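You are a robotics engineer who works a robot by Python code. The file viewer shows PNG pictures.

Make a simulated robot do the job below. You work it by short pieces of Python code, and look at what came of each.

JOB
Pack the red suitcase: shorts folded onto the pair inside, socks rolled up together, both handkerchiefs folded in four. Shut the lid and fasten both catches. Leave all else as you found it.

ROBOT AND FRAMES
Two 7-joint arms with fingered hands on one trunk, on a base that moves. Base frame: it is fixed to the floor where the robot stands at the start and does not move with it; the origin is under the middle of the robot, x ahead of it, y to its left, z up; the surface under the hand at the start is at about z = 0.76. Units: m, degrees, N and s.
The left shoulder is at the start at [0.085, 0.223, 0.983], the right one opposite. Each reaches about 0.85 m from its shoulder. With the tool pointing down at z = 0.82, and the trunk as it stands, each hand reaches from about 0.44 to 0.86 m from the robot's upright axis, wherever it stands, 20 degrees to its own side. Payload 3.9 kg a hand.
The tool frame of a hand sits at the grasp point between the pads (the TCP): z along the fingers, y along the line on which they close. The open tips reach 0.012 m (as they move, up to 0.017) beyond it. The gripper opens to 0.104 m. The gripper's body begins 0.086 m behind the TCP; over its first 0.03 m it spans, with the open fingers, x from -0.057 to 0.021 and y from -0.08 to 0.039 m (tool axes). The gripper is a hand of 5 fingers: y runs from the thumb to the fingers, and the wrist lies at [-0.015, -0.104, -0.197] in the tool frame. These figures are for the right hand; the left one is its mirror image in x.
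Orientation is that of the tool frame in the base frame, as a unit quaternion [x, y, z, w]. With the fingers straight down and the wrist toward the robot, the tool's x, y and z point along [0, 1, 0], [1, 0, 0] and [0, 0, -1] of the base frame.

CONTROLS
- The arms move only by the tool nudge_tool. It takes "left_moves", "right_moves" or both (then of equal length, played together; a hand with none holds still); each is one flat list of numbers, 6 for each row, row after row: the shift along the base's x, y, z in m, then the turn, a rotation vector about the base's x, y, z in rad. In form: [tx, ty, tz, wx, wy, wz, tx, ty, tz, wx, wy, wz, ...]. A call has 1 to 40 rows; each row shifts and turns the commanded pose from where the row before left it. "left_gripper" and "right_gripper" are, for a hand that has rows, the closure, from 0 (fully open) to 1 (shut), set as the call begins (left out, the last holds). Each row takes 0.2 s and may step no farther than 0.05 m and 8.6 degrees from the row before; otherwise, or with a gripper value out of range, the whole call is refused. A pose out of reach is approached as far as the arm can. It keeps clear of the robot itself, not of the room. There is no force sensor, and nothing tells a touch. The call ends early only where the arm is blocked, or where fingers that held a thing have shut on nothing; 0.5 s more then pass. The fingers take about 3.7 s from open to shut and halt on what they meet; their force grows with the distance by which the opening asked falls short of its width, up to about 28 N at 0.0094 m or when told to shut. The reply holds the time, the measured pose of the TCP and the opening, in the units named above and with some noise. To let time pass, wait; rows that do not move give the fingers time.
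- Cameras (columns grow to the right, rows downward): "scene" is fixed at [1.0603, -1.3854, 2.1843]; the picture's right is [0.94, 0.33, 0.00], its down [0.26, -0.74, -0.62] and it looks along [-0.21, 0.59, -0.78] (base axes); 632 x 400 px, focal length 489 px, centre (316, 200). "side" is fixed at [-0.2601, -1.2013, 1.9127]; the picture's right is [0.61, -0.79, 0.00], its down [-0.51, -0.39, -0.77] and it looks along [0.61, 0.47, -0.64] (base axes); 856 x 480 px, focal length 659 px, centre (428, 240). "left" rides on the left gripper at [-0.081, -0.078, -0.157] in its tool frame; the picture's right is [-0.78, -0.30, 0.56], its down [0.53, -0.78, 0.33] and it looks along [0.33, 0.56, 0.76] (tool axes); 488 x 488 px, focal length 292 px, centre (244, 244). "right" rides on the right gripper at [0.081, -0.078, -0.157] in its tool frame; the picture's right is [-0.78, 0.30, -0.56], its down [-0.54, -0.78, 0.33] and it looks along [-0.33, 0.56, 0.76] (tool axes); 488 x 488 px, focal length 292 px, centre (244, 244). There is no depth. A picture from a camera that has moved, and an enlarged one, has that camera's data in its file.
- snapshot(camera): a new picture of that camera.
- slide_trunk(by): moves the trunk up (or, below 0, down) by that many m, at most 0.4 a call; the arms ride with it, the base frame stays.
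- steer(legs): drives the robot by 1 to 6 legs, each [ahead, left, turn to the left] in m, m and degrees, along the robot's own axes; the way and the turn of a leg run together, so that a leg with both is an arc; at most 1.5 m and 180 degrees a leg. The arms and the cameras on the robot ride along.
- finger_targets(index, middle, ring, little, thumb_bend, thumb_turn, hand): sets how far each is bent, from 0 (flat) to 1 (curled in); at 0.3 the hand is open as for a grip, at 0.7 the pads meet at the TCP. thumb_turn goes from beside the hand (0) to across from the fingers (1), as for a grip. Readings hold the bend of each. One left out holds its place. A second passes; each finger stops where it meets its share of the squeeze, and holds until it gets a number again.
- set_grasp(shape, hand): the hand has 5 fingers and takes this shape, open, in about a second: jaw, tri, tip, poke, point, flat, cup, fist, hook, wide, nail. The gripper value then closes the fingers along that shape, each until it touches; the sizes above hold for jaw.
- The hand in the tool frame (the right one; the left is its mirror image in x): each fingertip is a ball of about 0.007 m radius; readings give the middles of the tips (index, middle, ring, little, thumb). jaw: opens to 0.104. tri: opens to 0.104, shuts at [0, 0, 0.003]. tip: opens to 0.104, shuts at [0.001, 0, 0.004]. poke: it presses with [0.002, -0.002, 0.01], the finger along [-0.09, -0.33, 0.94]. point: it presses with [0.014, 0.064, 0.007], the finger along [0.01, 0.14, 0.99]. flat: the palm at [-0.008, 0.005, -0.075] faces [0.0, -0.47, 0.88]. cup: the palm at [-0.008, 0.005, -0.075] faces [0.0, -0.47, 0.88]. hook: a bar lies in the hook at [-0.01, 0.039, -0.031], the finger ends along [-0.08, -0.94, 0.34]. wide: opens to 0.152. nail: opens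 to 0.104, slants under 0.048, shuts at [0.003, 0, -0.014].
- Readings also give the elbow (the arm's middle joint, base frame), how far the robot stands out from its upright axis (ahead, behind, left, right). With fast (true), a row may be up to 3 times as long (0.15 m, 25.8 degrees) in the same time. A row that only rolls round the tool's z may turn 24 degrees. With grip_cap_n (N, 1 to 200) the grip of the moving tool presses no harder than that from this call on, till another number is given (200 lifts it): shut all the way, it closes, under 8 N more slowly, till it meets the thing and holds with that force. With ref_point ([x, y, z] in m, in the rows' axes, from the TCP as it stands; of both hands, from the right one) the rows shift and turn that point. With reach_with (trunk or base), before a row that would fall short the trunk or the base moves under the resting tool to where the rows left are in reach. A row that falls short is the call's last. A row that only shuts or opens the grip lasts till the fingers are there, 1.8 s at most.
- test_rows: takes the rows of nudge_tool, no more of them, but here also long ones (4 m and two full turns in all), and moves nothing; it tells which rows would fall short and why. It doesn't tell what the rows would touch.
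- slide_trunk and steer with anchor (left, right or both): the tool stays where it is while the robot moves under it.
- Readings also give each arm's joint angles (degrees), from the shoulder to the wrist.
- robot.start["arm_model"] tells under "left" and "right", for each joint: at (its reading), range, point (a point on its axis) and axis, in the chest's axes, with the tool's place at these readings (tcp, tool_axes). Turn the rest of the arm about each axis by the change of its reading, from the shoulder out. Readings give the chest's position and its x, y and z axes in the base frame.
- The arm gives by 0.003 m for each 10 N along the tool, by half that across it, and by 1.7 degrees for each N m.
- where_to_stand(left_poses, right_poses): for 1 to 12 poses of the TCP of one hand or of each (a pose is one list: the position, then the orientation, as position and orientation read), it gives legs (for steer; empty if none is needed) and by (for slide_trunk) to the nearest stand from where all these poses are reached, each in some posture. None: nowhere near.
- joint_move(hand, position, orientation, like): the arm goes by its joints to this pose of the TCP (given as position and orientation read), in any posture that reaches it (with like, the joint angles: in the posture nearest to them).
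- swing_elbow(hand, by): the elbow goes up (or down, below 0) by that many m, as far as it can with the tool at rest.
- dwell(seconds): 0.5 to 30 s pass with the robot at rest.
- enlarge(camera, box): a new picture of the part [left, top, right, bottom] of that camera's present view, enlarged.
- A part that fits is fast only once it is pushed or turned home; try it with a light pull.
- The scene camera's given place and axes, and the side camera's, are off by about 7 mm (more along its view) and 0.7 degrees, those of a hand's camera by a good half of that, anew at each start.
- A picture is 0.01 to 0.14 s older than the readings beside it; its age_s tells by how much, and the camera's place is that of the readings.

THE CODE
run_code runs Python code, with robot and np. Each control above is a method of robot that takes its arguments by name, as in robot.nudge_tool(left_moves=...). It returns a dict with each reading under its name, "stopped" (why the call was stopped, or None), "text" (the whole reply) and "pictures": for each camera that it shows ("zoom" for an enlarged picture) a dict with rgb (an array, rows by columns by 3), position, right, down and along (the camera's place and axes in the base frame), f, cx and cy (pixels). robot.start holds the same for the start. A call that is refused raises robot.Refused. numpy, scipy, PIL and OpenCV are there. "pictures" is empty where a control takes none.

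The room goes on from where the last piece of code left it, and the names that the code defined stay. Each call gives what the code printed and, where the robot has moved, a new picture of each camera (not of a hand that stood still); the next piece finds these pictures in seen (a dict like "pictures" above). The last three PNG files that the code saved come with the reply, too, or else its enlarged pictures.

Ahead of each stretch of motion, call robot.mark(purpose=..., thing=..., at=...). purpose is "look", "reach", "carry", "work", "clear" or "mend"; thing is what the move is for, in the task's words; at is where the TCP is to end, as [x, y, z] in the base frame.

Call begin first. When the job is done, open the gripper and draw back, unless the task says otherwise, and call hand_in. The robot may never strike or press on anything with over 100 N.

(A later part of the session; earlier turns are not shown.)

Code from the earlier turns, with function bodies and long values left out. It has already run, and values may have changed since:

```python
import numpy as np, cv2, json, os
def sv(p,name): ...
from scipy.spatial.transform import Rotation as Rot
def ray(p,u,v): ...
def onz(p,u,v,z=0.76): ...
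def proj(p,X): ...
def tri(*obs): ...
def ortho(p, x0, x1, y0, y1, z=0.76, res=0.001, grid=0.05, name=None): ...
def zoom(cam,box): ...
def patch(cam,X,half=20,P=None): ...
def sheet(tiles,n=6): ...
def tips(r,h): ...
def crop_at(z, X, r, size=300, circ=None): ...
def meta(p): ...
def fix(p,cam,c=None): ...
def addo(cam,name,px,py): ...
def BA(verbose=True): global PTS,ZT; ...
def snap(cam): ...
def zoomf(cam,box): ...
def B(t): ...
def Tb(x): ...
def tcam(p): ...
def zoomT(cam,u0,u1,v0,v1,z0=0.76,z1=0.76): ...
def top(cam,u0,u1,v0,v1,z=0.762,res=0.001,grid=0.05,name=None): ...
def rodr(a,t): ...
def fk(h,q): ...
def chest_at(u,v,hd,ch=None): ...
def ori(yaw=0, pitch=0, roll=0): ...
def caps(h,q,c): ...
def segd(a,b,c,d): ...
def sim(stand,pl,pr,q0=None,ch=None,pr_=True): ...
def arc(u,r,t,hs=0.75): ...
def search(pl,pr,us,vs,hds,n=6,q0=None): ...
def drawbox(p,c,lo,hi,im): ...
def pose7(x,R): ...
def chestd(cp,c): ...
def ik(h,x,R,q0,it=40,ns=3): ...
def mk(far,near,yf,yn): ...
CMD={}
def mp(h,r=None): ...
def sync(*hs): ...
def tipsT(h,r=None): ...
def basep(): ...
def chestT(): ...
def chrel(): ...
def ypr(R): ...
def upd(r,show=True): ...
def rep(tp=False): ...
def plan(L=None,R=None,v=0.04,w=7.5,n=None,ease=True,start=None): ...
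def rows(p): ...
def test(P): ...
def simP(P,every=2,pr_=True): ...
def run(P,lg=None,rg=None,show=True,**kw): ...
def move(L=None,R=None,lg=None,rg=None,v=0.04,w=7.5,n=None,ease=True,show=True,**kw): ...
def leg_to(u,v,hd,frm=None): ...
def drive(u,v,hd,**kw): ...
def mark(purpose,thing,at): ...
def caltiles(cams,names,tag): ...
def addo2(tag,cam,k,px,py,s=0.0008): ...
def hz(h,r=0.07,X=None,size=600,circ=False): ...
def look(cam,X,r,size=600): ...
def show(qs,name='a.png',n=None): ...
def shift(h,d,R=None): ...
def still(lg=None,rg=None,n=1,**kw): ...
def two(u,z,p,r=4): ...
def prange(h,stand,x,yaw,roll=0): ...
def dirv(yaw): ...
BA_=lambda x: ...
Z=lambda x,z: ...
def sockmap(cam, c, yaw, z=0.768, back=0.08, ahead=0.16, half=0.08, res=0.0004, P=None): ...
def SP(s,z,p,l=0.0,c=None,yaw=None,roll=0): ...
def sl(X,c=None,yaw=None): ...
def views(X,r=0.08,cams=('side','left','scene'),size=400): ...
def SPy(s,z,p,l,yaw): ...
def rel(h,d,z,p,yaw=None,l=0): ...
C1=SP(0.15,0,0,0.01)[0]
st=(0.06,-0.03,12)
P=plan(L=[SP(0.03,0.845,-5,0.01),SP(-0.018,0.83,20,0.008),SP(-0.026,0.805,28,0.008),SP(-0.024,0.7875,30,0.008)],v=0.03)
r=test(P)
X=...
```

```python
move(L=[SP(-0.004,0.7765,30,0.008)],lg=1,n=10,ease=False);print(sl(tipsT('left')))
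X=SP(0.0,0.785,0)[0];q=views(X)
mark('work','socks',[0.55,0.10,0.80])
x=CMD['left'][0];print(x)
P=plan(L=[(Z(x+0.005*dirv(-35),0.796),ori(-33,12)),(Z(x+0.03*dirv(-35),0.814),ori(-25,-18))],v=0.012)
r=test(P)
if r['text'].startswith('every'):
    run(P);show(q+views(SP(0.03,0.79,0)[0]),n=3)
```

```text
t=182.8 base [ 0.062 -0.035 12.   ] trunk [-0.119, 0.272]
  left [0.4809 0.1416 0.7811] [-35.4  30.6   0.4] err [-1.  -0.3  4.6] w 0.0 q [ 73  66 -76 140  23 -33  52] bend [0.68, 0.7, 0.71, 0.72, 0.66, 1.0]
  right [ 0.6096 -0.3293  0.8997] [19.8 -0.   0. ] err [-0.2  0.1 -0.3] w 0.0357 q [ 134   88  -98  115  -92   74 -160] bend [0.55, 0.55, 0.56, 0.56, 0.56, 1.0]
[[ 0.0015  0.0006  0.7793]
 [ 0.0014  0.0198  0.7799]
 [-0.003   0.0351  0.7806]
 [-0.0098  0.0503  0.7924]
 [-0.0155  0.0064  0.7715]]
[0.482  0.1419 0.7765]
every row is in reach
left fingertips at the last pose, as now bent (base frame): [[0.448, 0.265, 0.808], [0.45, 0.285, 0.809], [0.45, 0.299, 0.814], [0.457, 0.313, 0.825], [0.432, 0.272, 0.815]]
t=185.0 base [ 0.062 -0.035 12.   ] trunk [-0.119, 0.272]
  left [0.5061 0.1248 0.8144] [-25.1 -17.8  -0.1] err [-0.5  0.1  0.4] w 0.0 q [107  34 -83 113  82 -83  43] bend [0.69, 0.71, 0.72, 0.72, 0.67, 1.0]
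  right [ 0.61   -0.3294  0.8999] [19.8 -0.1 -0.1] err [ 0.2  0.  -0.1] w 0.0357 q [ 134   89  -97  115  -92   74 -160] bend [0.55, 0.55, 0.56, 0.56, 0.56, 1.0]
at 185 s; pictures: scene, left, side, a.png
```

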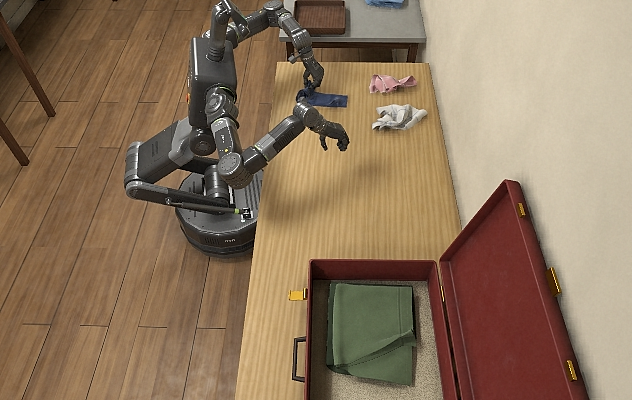

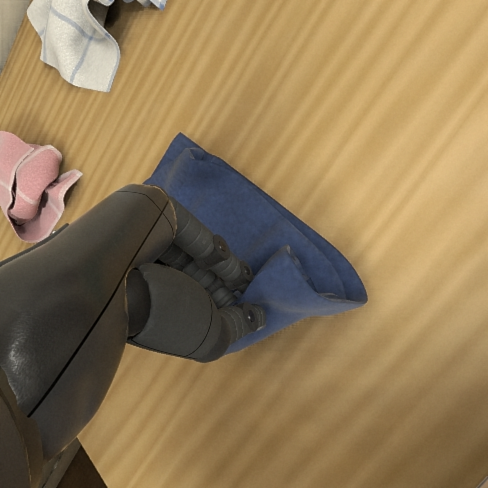

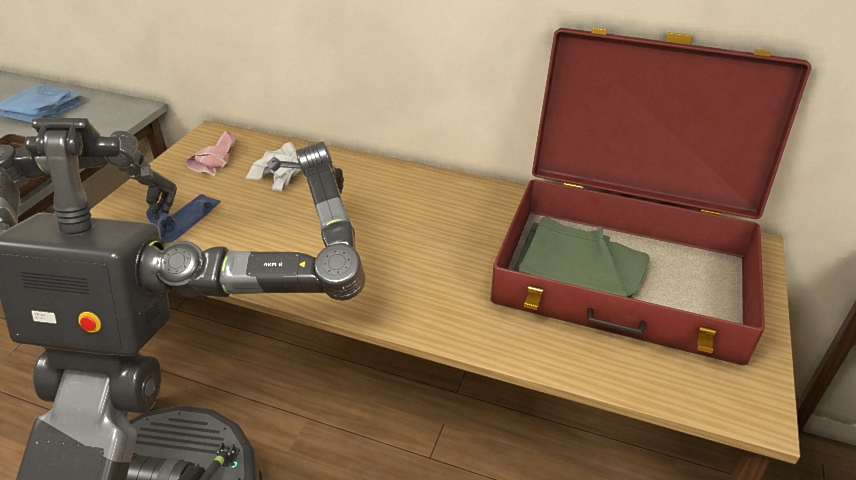

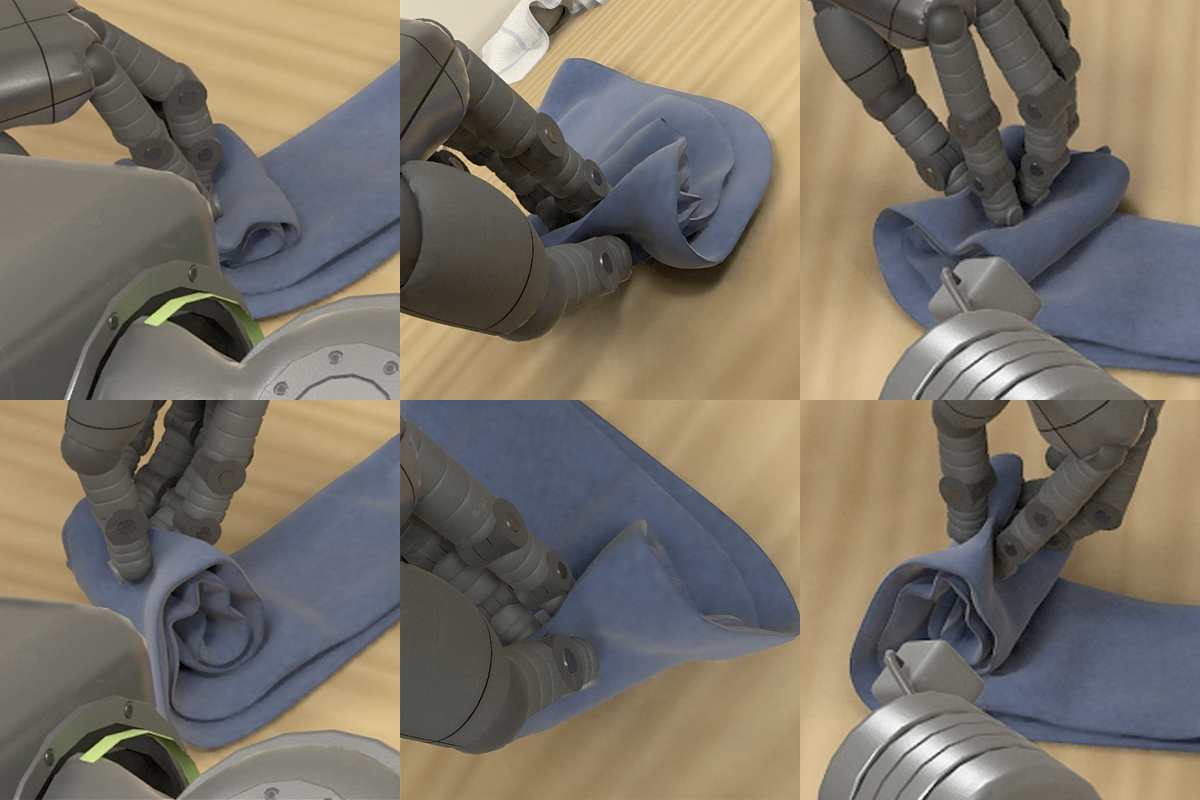

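```python
P=plan(L=[([0.537,0.103,0.813],ori(-13,-42)),([0.558,0.092,0.797],ori(-5,-57))],v=0.012)
r=test(P)
if r['text'].startswith('every'):
    run(P);X=np.array([0.55,0.1,0.785]);q=views(X)
    P=plan(L=[rel('left',0.006,0.799,-55),rel('left',0.024,0.814,-47),rel('left',0.028,0.835,-36)],n=8);test(P);run(P,lg=0.7)
    show(q+views(X),n=3)
    C1=np.array([0.55,0.1,0]);show([sockmap(c,C1,-6,z=0.775,back=0.07,ahead=0.17) for c in('left','side','scene')],'b.png')
```

```text
every row is in reach
left fingertips at the last pose, as now bent (base frame): [[0.504, 0.249, 0.791], [0.499, 0.268, 0.793], [0.498, 0.283, 0.797], [0.506, 0.3, 0.802], [0.495, 0.253, 0.806]]
t=186.8 base [ 0.062 -0.035 12.   ] trunk [-0.119, 0.272]
  left [0.5578 0.0924 0.797 ] [ -4.8 -56.9   0.2] err [-0.2  0.4  0. ] w 0.0 q [ 106    4  -89   56  101 -107   37] bend [0.7, 0.71, 0.72, 0.72, 0.67, 1.0]
  right [ 0.6099 -0.3293  0.9   ] [19.8 -0.   0. ] err [0.1 0.1 0. ] w 0.0357 q [ 134   89  -97  115  -92   74 -160] bend [0.55, 0.55, 0.56, 0.56, 0.56, 1.0]
every row is in reach
left fingertips at the last pose, as now bent (base frame): [[0.534, 0.255, 0.829], [0.528, 0.274, 0.831], [0.526, 0.289, 0.835], [0.531, 0.306, 0.844], [0.52, 0.258, 0.84]]
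t=188.8 base [ 0.062 -0.035 12.   ] trunk [-0.119, 0.272]
  left [0.5858 0.0899 0.8348] [ -4.8 -36.2   0.3] err [-0.   0.3 -0.2] w 0.0315 q [112  12 -88  73  95 -95  44] bend [0.58, 0.58, 0.58, 0.59, 0.57, 1.0]
  right [ 0.6101 -0.3295  0.8998] [19.8 -0.   0. ] err [ 0.3 -0.1 -0.2] w 0.0357 q [ 134   89  -97  115  -92   74 -160] bend [0.55, 0.55, 0.56, 0.56, 0.56, 1.0]
at 189 s; pictures: scene, left, side, a.png, b.png
```

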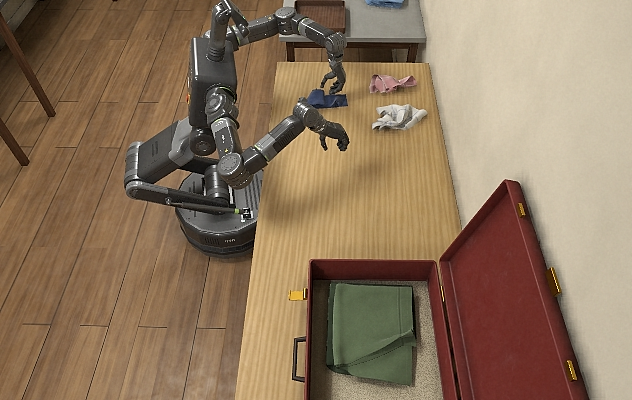

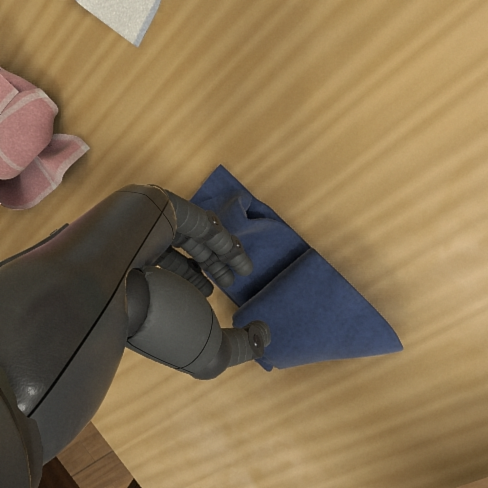

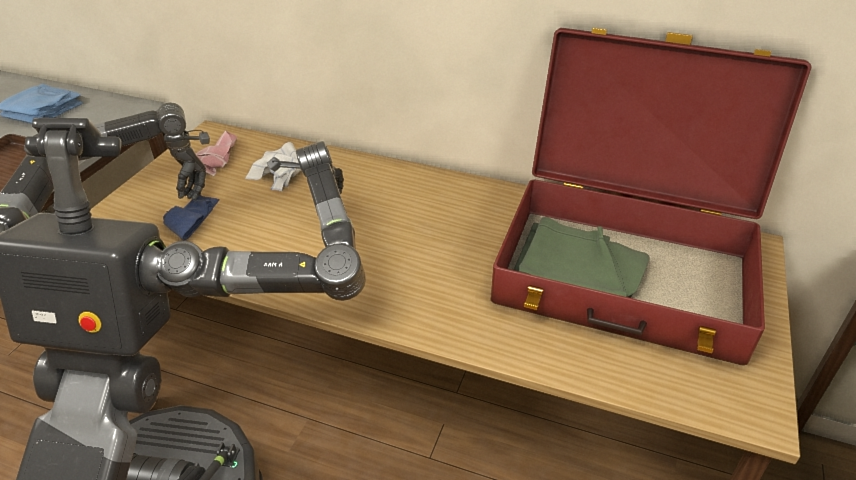

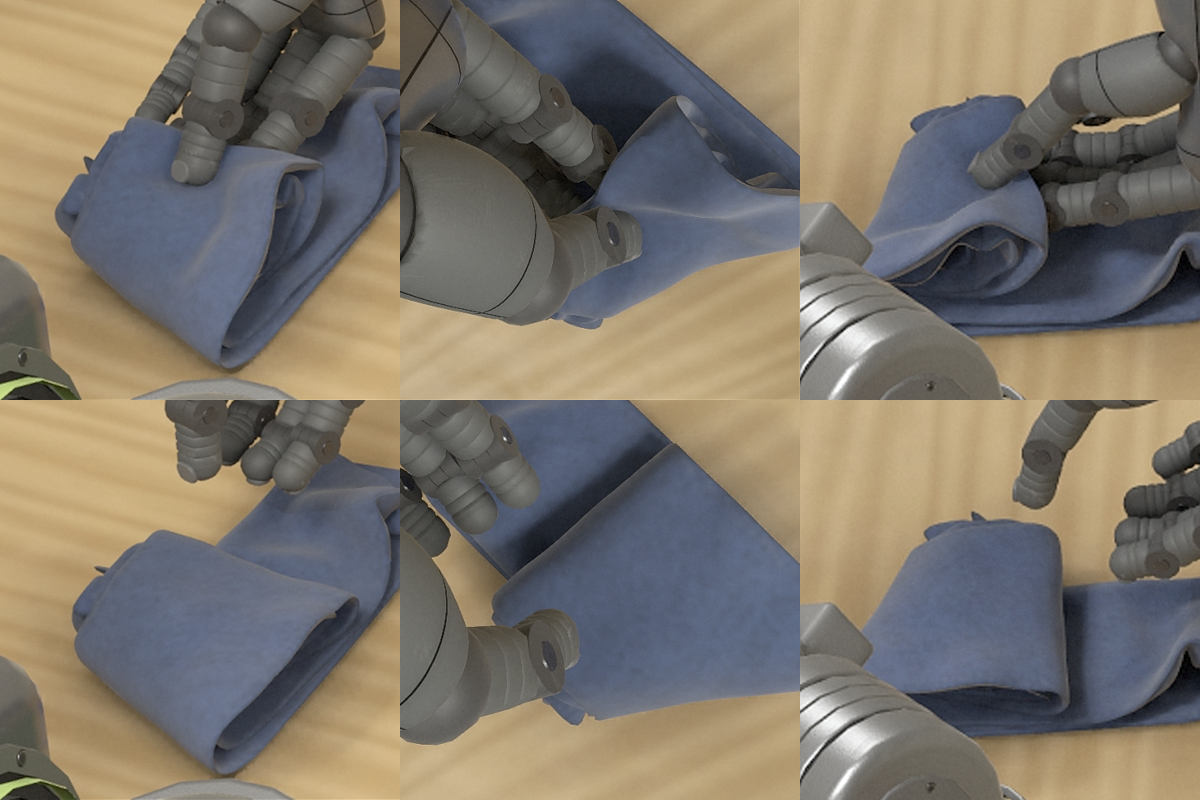

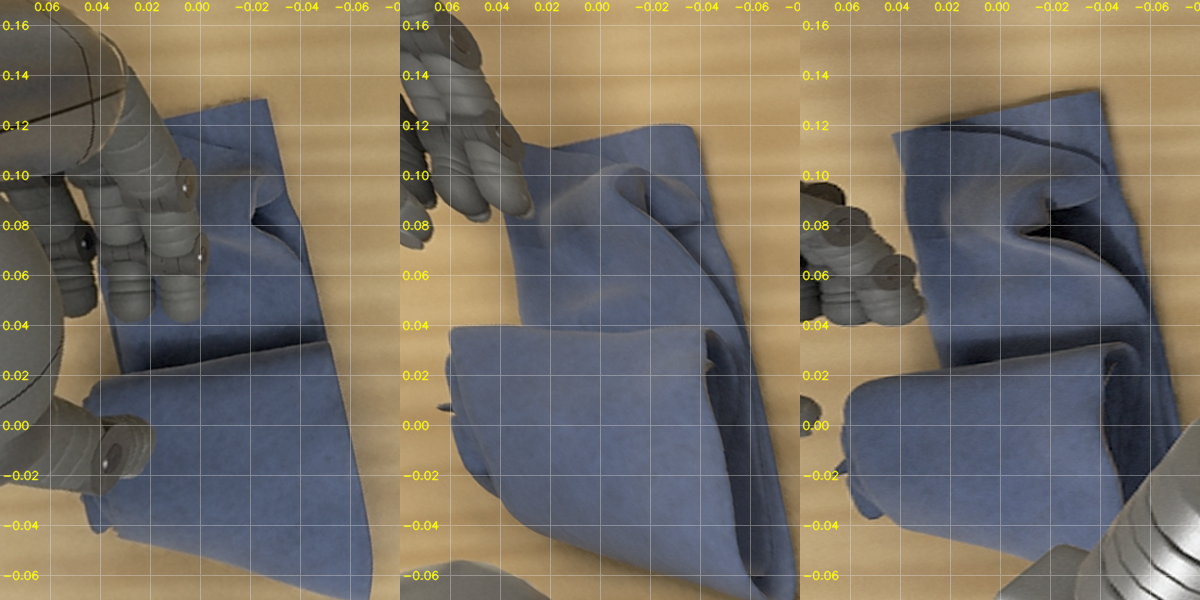

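```python
C0=SP(0,0,0,-0.009,c=C1,yaw=-6)[0];YW=-1
mark('reach','socks',SP(-0.02,0.777,0)[0])
P=plan(L=[SP(0.005,0.85,-5,0.0),SP(-0.035,0.835,18,0.0),SP(-0.044,0.808,27,0.0),SP(-0.042,0.788,28,0.0)],v=0.03)
P2=plan(L=[SP(-0.016,0.777,28,0.0)],n=11,ease=False,start={'left':P['left'][-1]})
r=test({'left':P['left']+P2['left'][1:]});simP(P,every=4)
if r['text'].startswith('every'):
    run(P,lg=0.42);print(sl(tipsT('left')))
    X=SP(-0.01,0.785,0)[0];q=views(X)
    run(P2,lg=1);print(sl(tipsT('left')));show(q+views(X),n=3)
```

```text
every row is in reach
left fingertips at the last pose, as now bent (base frame): [[0.504, 0.248, 0.785], [0.499, 0.265, 0.785], [0.493, 0.281, 0.787], [0.484, 0.294, 0.801], [0.462, 0.242, 0.763]]
0 L [115  21 -88  95  84 -86  60] 0.000 R [ 134   89  -97  115  -92   74 -160] 0.000 arms 0.239 cam-cam chest 0.224 elz 1.04 0.99
1 L [116  30 -93 127  54 -83  88] 0.000 R [ 134   89  -97  115  -92   74 -160] 0.000 arms 0.254 cam-cam chest 0.138 elz 1.04 0.99
2 L [ 106   29 -109  141   12  -94  105] 0.000 R [ 134   89  -97  115  -92   74 -160] 0.000 arms 0.228 cam-upper chest 0.095 elz 0.98 0.99
t=191.9 base [ 0.062 -0.035 12.   ] trunk [-0.119, 0.272]
  left [0.5061 0.0917 0.7891] [-0.8 27.8 -0.2] err [-1.  -0.1  1.1] w 0.0588 q [ 106   29 -108  141   13  -94  105] bend [0.47, 0.47, 0.47, 0.47, 0.48, 1.0]
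  right [ 0.6097 -0.3296  0.8997] [19.8 -0.   0. ] err [-0.1 -0.2 -0.3] w 0.0357 q [ 134   88  -98  115  -92   74 -160] bend [0.55, 0.55, 0.56, 0.56, 0.56, 1.0]
[[-0.0081 -0.0063  0.8026]
 [-0.0087  0.0107  0.8029]
 [-0.0095  0.0272  0.8067]
 [-0.0138  0.0434  0.8196]
 [-0.0737  0.0002  0.7694]]
t=194.6 base [ 0.062 -0.035 12.   ] trunk [-0.119, 0.272]
  left [0.5332 0.0915 0.781 ] [-0.9 28.5 -0.1] err [0.1 0.2 4. ] w 0.0015 q [ 104   29 -108  136   11  -90  104] bend [0.67, 0.7, 0.71, 0.72, 0.66, 1.0]
  right [ 0.6097 -0.3295  0.8996] [19.8 -0.1 -0.1] err [-0.  -0.1 -0.4] w 0.0357 q [ 134   88  -98  115  -92   74 -160] bend [0.55, 0.55, 0.56, 0.56, 0.56, 1.0]
[[-0.0056 -0.0063  0.7807]
 [-0.0067  0.01    0.7805]
 [-0.0112  0.0281  0.7821]
 [-0.0183  0.0426  0.7928]
 [-0.0261 -0.0014  0.7727]]
at 195 s; pictures: scene, left, side, a.png
```

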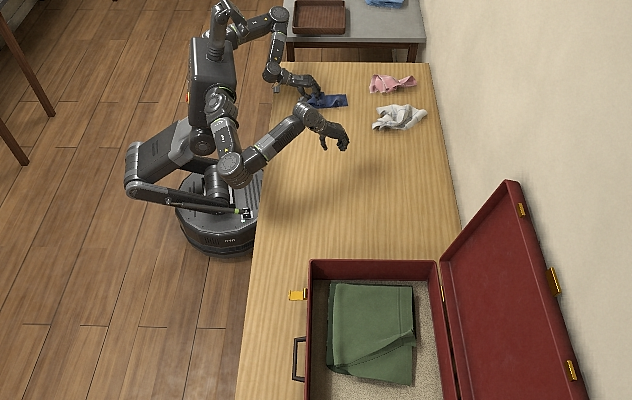

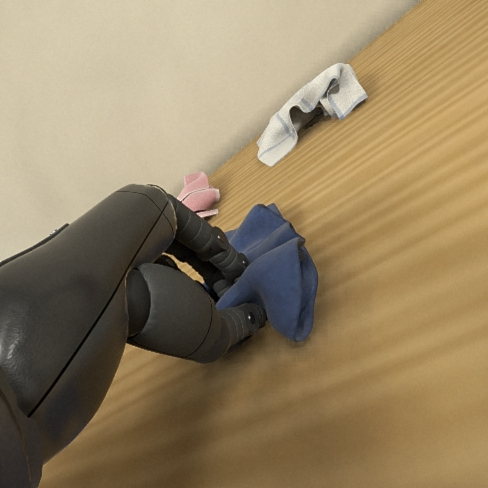

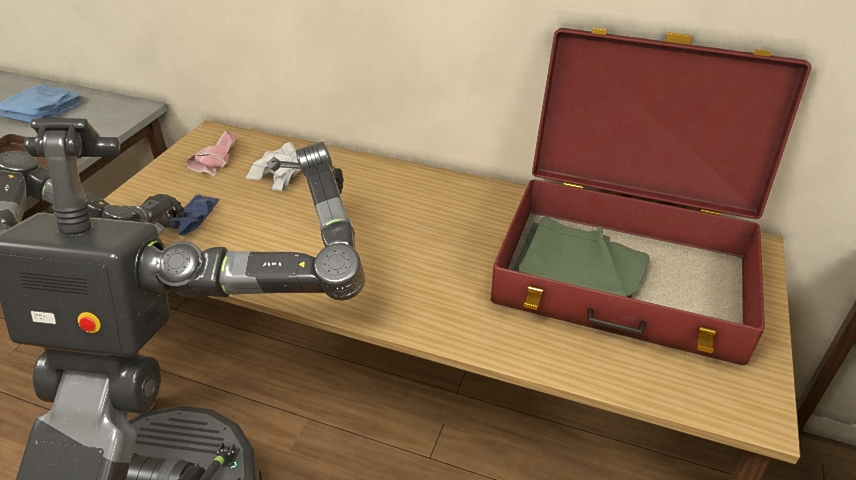

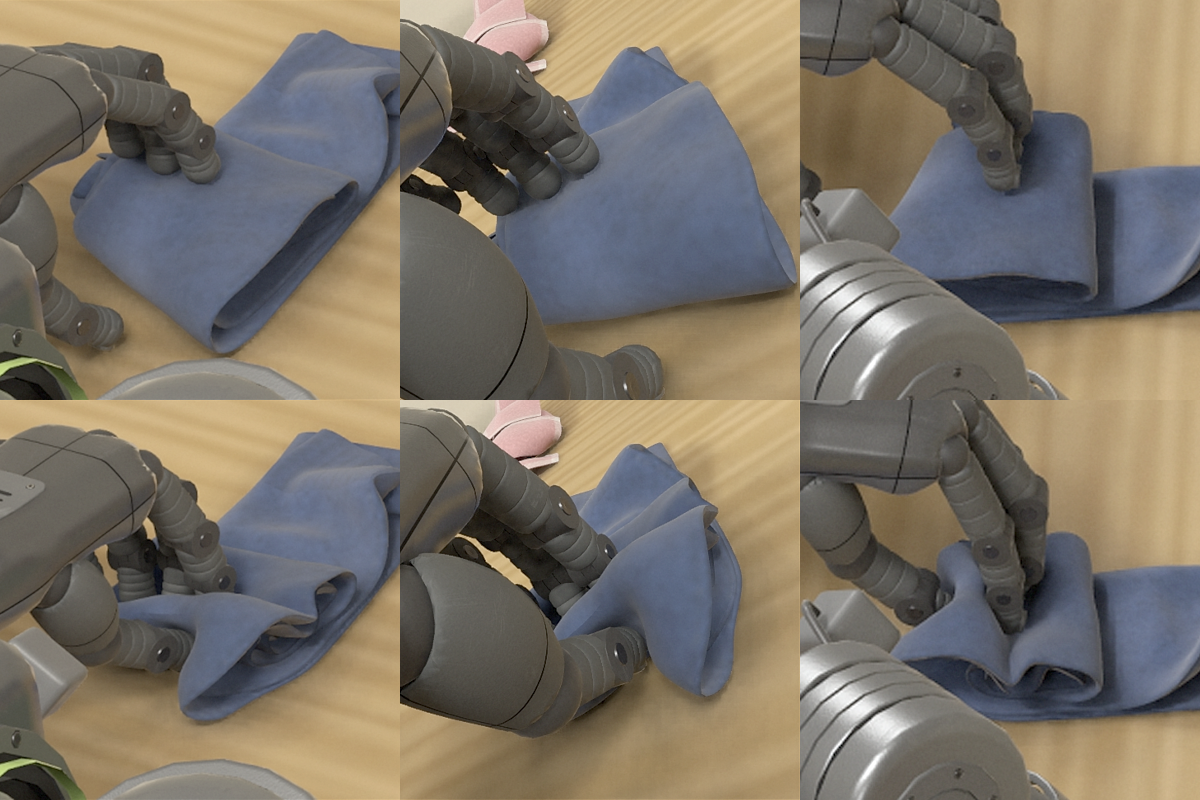

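```python
mark('work','socks',SP(0.074,0.80,0)[0])
P=plan(L=[SPy(-0.009,0.799,11,0,0),SPy(0.022,0.820,-17,0,2),SPy(0.056,0.815,-39,0.002,3),SPy(0.074,0.799,-50,0.003,3)],v=0.012)
P2=plan(L=[SPy(0.082,0.803,-47,0.003,3),SPy(0.102,0.818,-38,0.004,3),SPy(0.104,0.842,-26,0.004,3)],n=8,start={'left':P['left'][-1]})
r=test({'left':P['left']+P2['left'][1:]})
if r['text'].startswith('every'):
    run(P);X=SP(0.06,0.785,0)[0];q=views(X)
    run(P2,lg=0.66)
    show(q+views(X),n=3)
    C1=SP(0.07,0,0)[0];print(C1);show([sockmap(c,C1,0,z=0.78,back=0.09,ahead=0.09) for c in('left','side','scene')],'b.png')
```

```text
every row is in reach
left fingertips at the last pose, as now bent (base frame): [[0.603, 0.282, 0.834], [0.596, 0.297, 0.835], [0.588, 0.313, 0.84], [0.587, 0.329, 0.852], [0.583, 0.28, 0.845]]
t=197.7 base [ 0.062 -0.035 12.   ] trunk [-0.119, 0.272]
  left [0.6239 0.0928 0.7988] [  3.2 -49.9   0.2] err [ 0.8  0.  -0.2] w 0.0 q [ 108   -3  -92   36  100 -102   31] bend [0.67, 0.71, 0.71, 0.72, 0.68, 1.0]
  right [ 0.61   -0.3295  0.9   ] [19.8 -0.   0. ] err [ 0.2 -0.1  0. ] w 0.0357 q [ 134   89  -98  115  -92   74 -160] bend [0.55, 0.55, 0.56, 0.56, 0.56, 1.0]
t=199.8 base [ 0.062 -0.035 12.   ] trunk [-0.119, 0.272]
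  left [0.6536 0.0942 0.8421] [  3.  -26.2   0.2] err [0.5 1.  0.1] w 0.0369 q [116   8 -92  63  92 -86  46] bend [0.56, 0.56, 0.57, 0.57, 0.56, 1.0]
  right [ 0.6101 -0.3295  0.8996] [19.8 -0.1 -0.1] err [ 0.4 -0.1 -0.4] w 0.0357 q [ 134   89  -98  115  -92   74 -160] bend [0.55, 0.55, 0.56, 0.56, 0.56, 1.0]
[0.619  0.0898 0.    ]
at 200 s; pictures: scene, left, side, a.png, b.png
```

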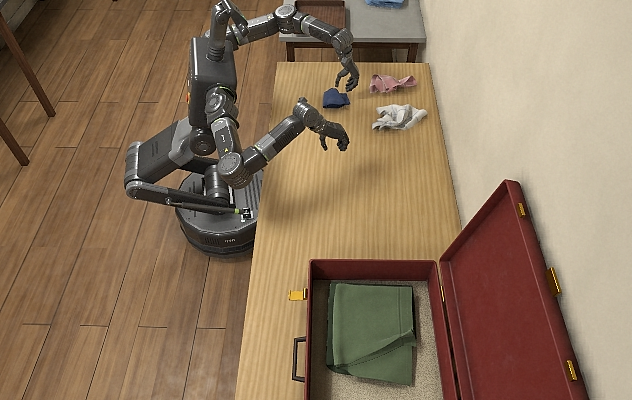

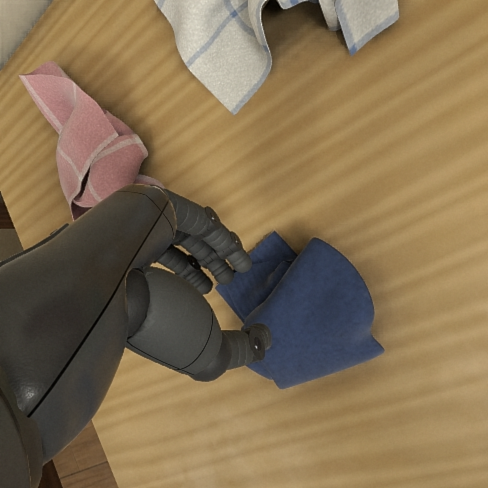

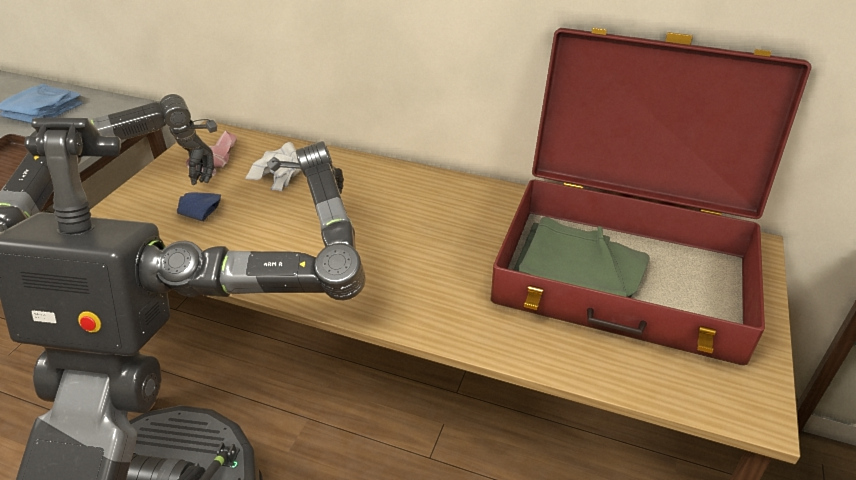

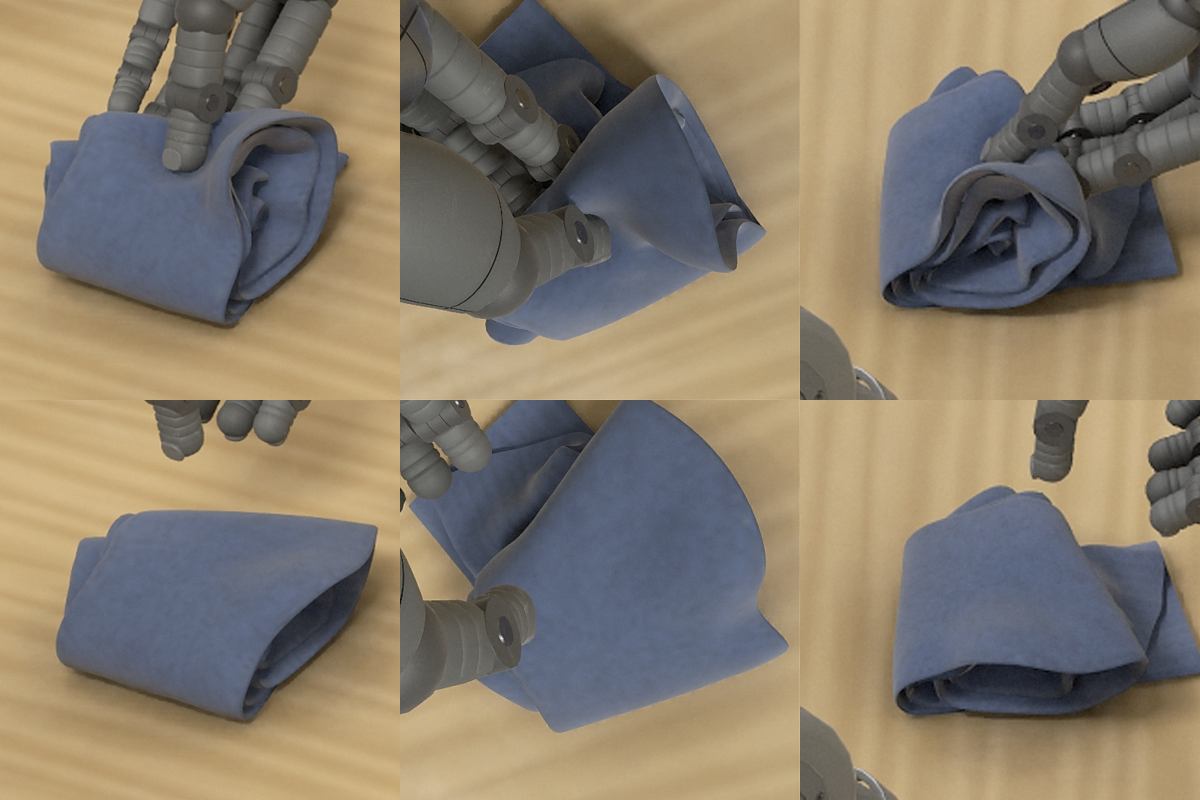

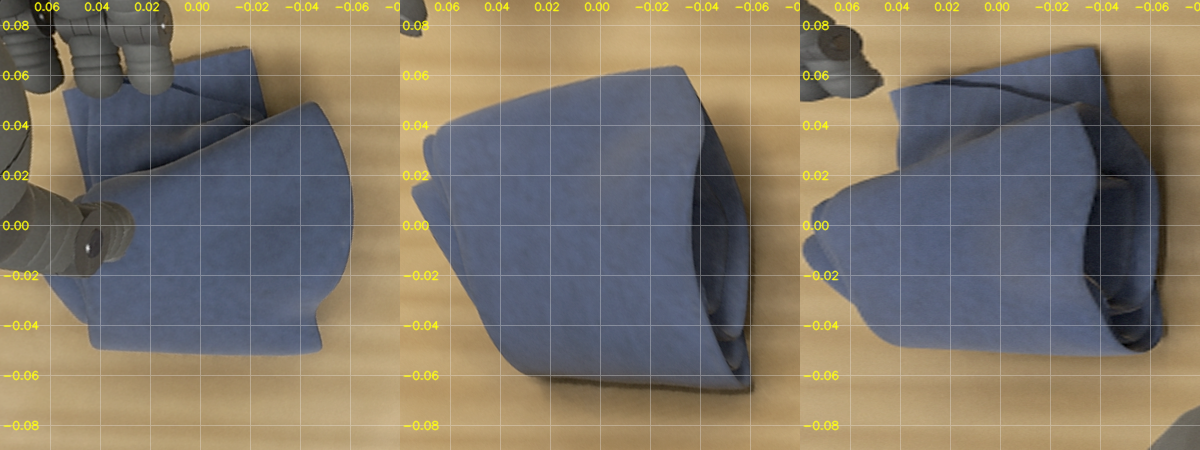

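```python
C0=SP(0,0,0,-0.006,c=C1,yaw=0)[0];YW=4
mark('reach','socks',SP(-0.02,0.777,0)[0])
P=plan(L=[SP(0.0,0.855,-2,0.0),SP(-0.034,0.838,18,0.0),SP(-0.042,0.81,27,0.0),SP(-0.040,0.788,28,0.0)],v=0.03)
P2=plan(L=[SP(-0.016,0.7775,28,0.0)],n=11,ease=False,start={'left':P['left'][-1]})
P3=plan(L=[SPy(-0.011,0.799,13,0,4),SPy(0.016,0.820,-10,0,6),SPy(0.050,0.815,-27,0.002,7),SPy(0.068,0.801,-36,0.003,8)],v=0.012,start={'left':P2['left'][-1]})
P4=plan(L=[SPy(0.076,0.805,-33,0.003,8),SPy(0.092,0.822,-24,0.004,8),SPy(0.085,0.848,-12,0.004,8)],n=8,start={'left':P3['left'][-1]})
r=test({'left':P['left']+P3['left']+P4['left'][1:]});print(len(P['left']+P3['left']+P4['left'][1:]))
if r['text'].startswith('every'):
    run(P,lg=0.42,show=False);print(sl(tipsT('left')))
    run(P2,lg=1);print(sl(tipsT('left')));X=SP(-0.01,0.785,0)[0];q=views(X)
    mark('work','socks',SP(0.068,0.80,0)[0])
    run(P3);X=SP(0.055,0.785,0)[0];show(q+views(X),n=3)
```

```text
every row is in reach
left fingertips at the last pose, as now bent (base frame): [[0.666, 0.306, 0.839], [0.659, 0.322, 0.839], [0.653, 0.337, 0.843], [0.651, 0.352, 0.854], [0.619, 0.29, 0.851]]
30
[[-0.0051 -0.0058  0.8035]
 [-0.0066  0.012   0.8034]
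 [-0.0075  0.0285  0.8075]
 [-0.0109  0.0437  0.8189]
 [-0.073   0.0003  0.7685]]
t=204.7 base [ 0.062 -0.035 12.   ] trunk [-0.119, 0.272]
  left [0.603  0.0827 0.7823] [ 3.9 28.6  0.2] err [-0.1 -0.   4.8] w 0.0078 q [ 111   21 -112  121   18  -83  109] bend [0.68, 0.69, 0.7, 0.71, 0.64, 1.0]
  right [ 0.6097 -0.3296  0.8996] [19.8 -0.1 -0.1] err [-0.1 -0.2 -0.4] w 0.0357 q [ 134   88  -98  115  -93   74 -160] bend [0.55, 0.55, 0.56, 0.56, 0.56, 1.0]
[[-0.0054 -0.006   0.7822]
 [-0.0071  0.0106  0.7837]
 [-0.0107  0.0273  0.7837]
 [-0.0163  0.0422  0.7957]
 [-0.0284  0.0001  0.7722]]
t=207.7 base [ 0.062 -0.035 12.   ] trunk [-0.119, 0.272]
  left [0.6871 0.093  0.8008] [  8.  -35.8   0.2] err [ 0.4  1.4 -0.2] w 0.0 q [110  -7 -95  28  97 -91  31] bend [0.66, 0.71, 0.73, 0.72, 0.68, 1.0]
  right [ 0.6099 -0.329   0.9001] [19.8 -0.   0. ] err [0.1 0.4 0.1] w 0.0357 q [ 134   89  -98  115  -92   74 -160] bend [0.55, 0.55, 0.56, 0.56, 0.56, 1.0]
at 208 s; pictures: scene, left, side, a.png
```

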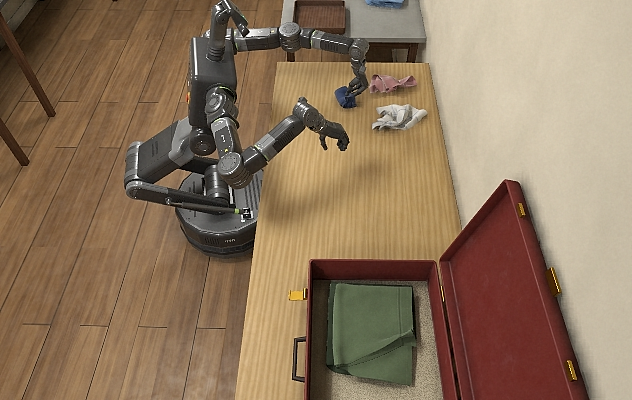

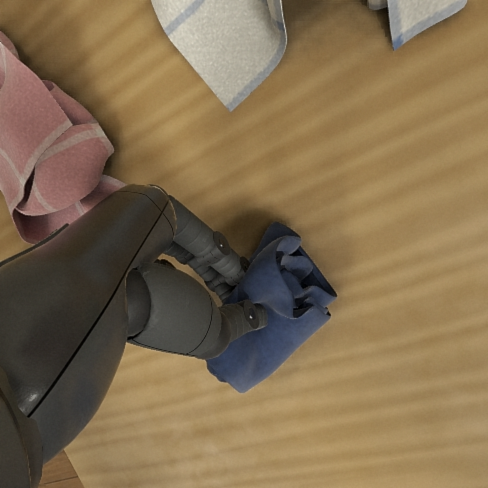

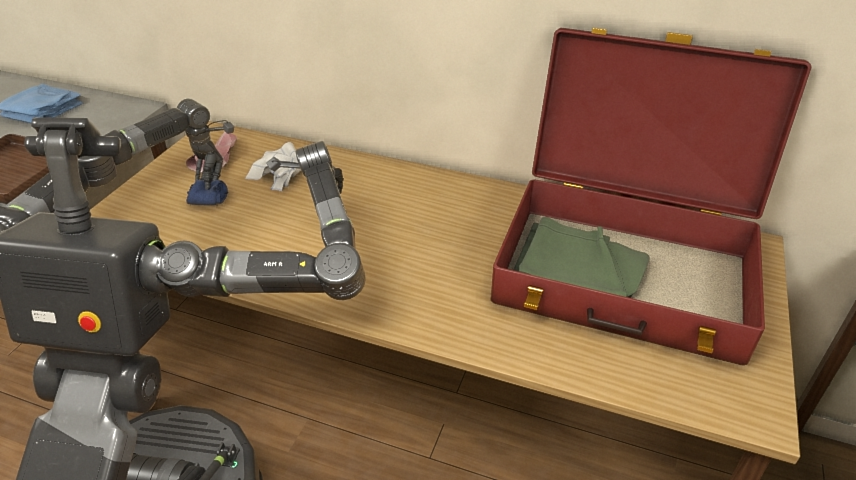

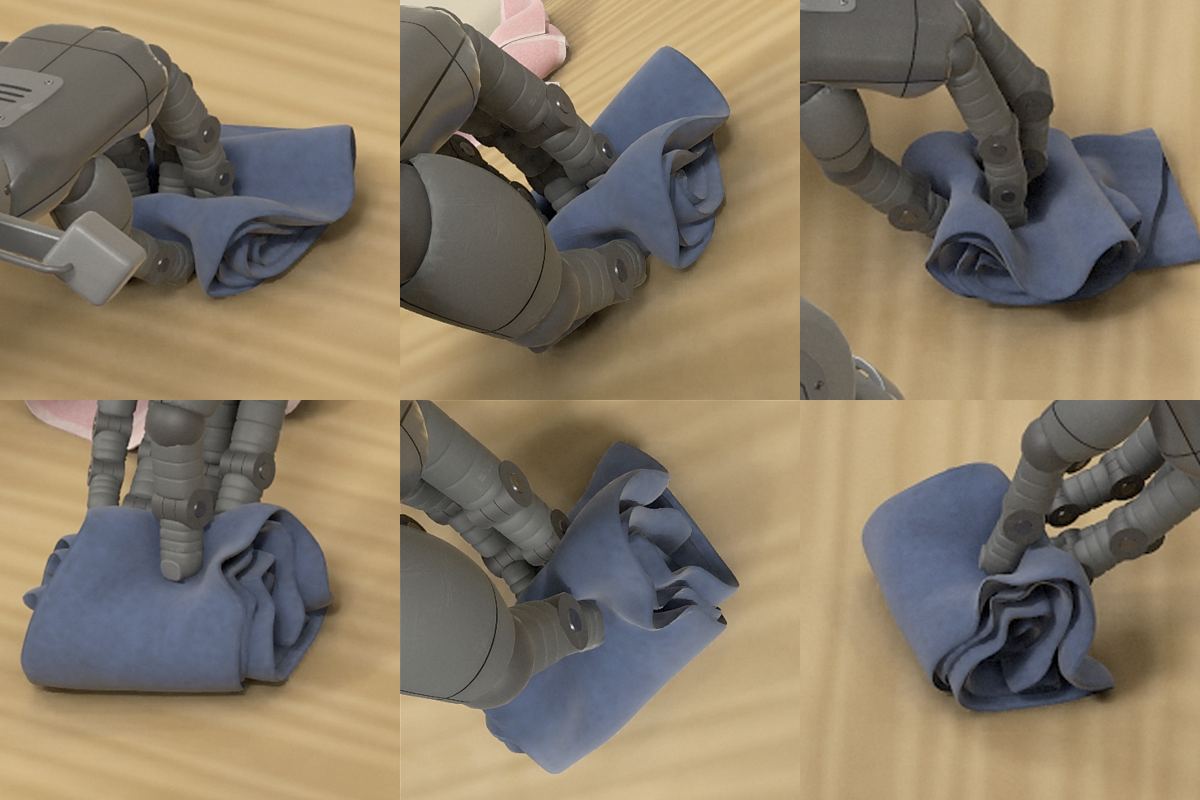

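```python
st=(0.09,-1.19,-15)
print(prange('left',st,[0.63,-1.295,0.80],0),prange('left',st,[0.66,-1.295,0.98],0))
def ride(st,x,frm=None):
    b=basep() if frm is None else frm;Rz=Rot.from_euler('z',b[2]-st[2],degrees=True).as_matrix()
    return Rz@(np.array(x,float)-[st[0],st[1],0])+[b[0],b[1],0]
xL=ride(st,[0.655,-1.28,0.985]);xR=ride(st,[0.50,-1.58,0.99]);print(xL,xR)
mark('carry','socks',[0.63,-1.295,0.805])
P=plan(L=[([0.675,0.093,0.84],ori(9,-36)),(xL,ori(20,-22))],R=[([0.605,-0.30,0.93],ori(20)),(xR,ori(22))],v=0.03)
r=test(P);print(simP(P,pr_=False))
if r['text'].startswith('every'):
    run(P);show(views(mp('left')[0]-[0,0,0.03]))
zt=zoomf('side',[700,200,856,480]);sv(zt,'b.png')
```

```text
[-70, 50] [-50, 70]
[0.6066 0.1414 0.985 ] [ 0.6046 -0.1963  0.99  ]
every row is in reach
left fingertips at the last pose, as now bent (base frame): [[0.544, 0.315, 0.978], [0.532, 0.328, 0.979], [0.518, 0.338, 0.988], [0.515, 0.356, 0.996], [0.526, 0.308, 0.986]]
right fingertips at the last pose, as now bent (base frame): [[0.652, 0.016, 0.986], [0.663, 0.003, 0.986], [0.673, -0.01, 0.99], [0.684, -0.021, 1.002], [0.615, -0.022, 0.987]]
[np.float64(8.587933329247785e-06), np.float64(0.18691379878969513), np.float64(0.19111173345879823)]
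t=210.6 base [ 0.062 -0.035 12.   ] trunk [-0.119, 0.272]
  left [0.6065 0.1419 0.9846] [ 20.2 -22.    0.3] err [-0.   0.5 -0.4] w 0.0 q [132  18 -91  73  99 -97  63] bend [0.66, 0.7, 0.73, 0.72, 0.68, 1.0]
  right [ 0.6041 -0.1959  0.9899] [21.9 -0.3  0. ] err [-0.5  0.4 -0.1] w 0.0357 q [ 138   66  -90  114  -88   84 -141] bend [0.55, 0.55, 0.56, 0.56, 0.56, 1.0]
at 211 s; pictures: scene, right, left, side, a.png, b.png
```

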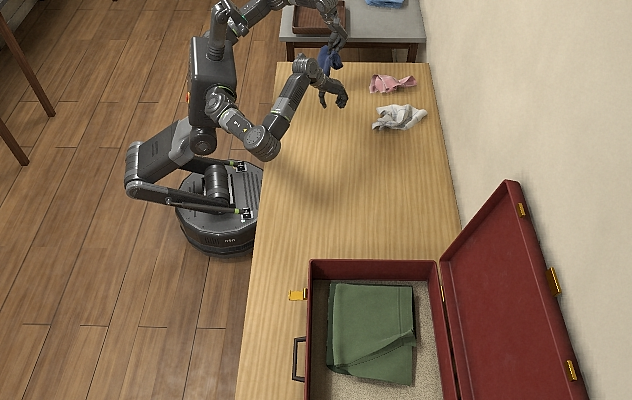

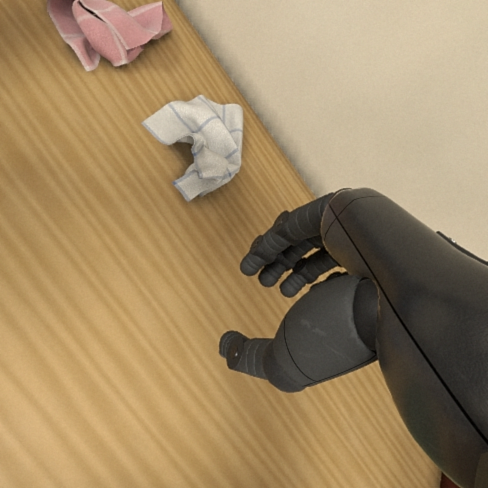

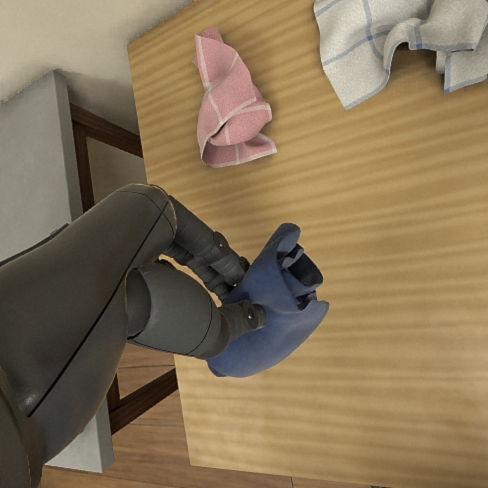

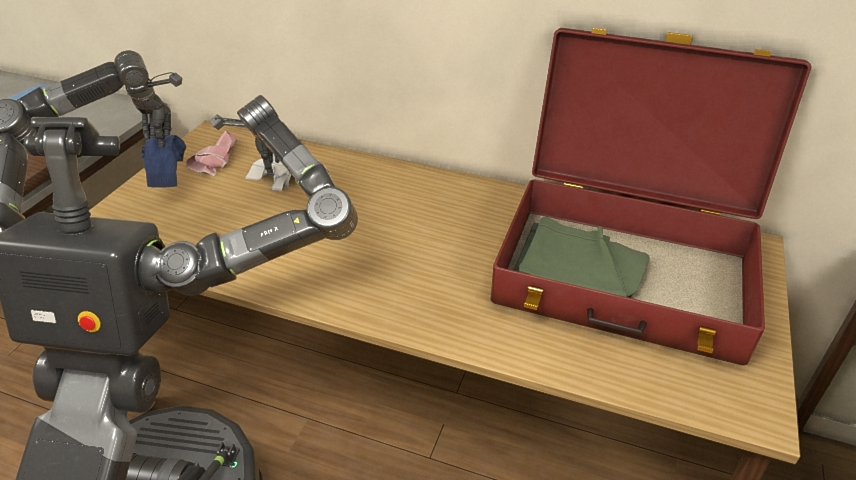

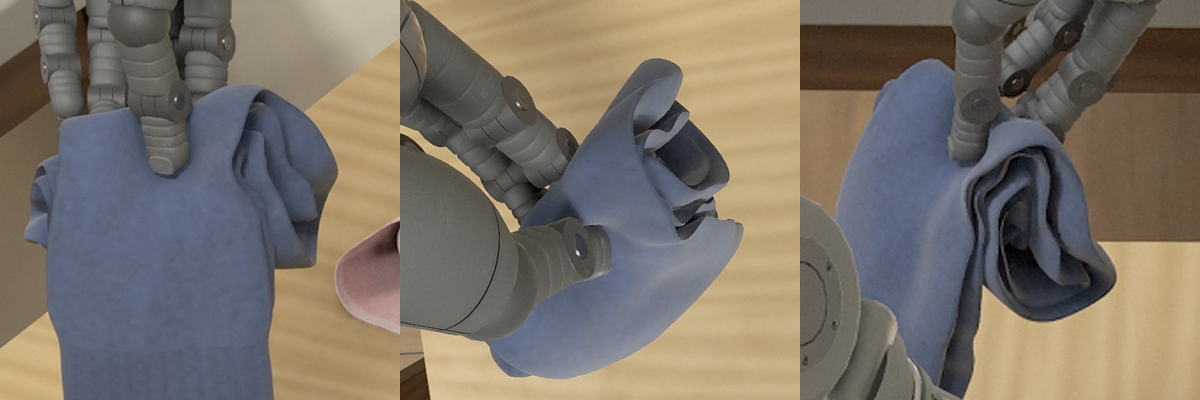

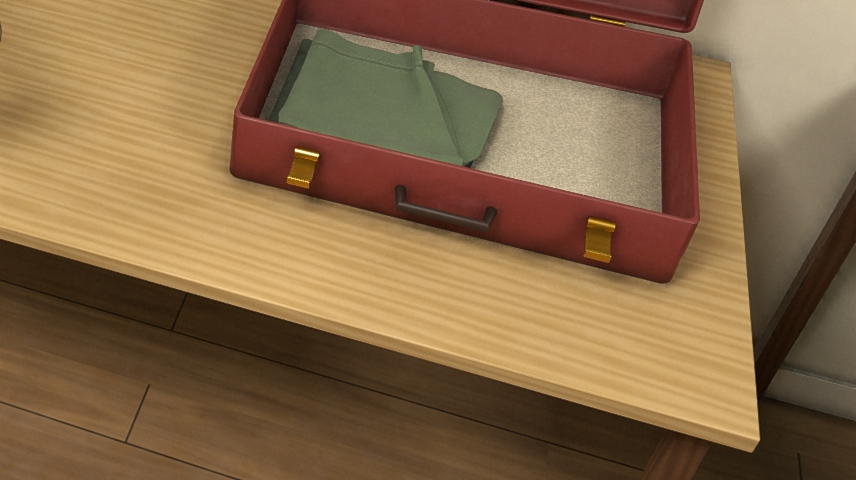

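```python
qa,qb=look('side',mp('left')[0]-[0,0,0.06],0.1,500),look('scene',mp('left')[0]-[0,0,0.06],0.1,500)
HK={}
for c in('left','right','side','scene'):
    HK[c,'pink']=look(c,[0.88,0.21,0.785],0.14,600);HK[c,'white']=look(c,[0.88,0.0,0.785],0.15,600)
show([qa,qb],'a.png');show([HK[c,'pink'] for c in('left','right','side','scene')],'b.png',n=2)
move(L=[shift('left',[0,0,0.035])],v=0.02,show=False)
drive(*st)
```

```text
t=218.1 base [  0.083  -1.185 -15.5  ] trunk [-0.12, 0.271]
  left [ 0.6484 -1.2801  1.0199] [ -7.  -22.    0.3] err [0. 0. 0.] w 0.0 q [ 134   16  -90   68  100 -101   60] bend [0.65, 0.71, 0.73, 0.72, 0.68, 1.0]
  right [ 0.4915 -1.5795  0.99  ] [-5.3 -0.2  0. ] err [0. 0. 0.] w 0.0357 q [ 138   66  -90  114  -88   84 -141] bend [0.55, 0.55, 0.56, 0.56, 0.56, 1.0]
at 218 s; pictures: scene, right, left, side, a.png, b.png
```

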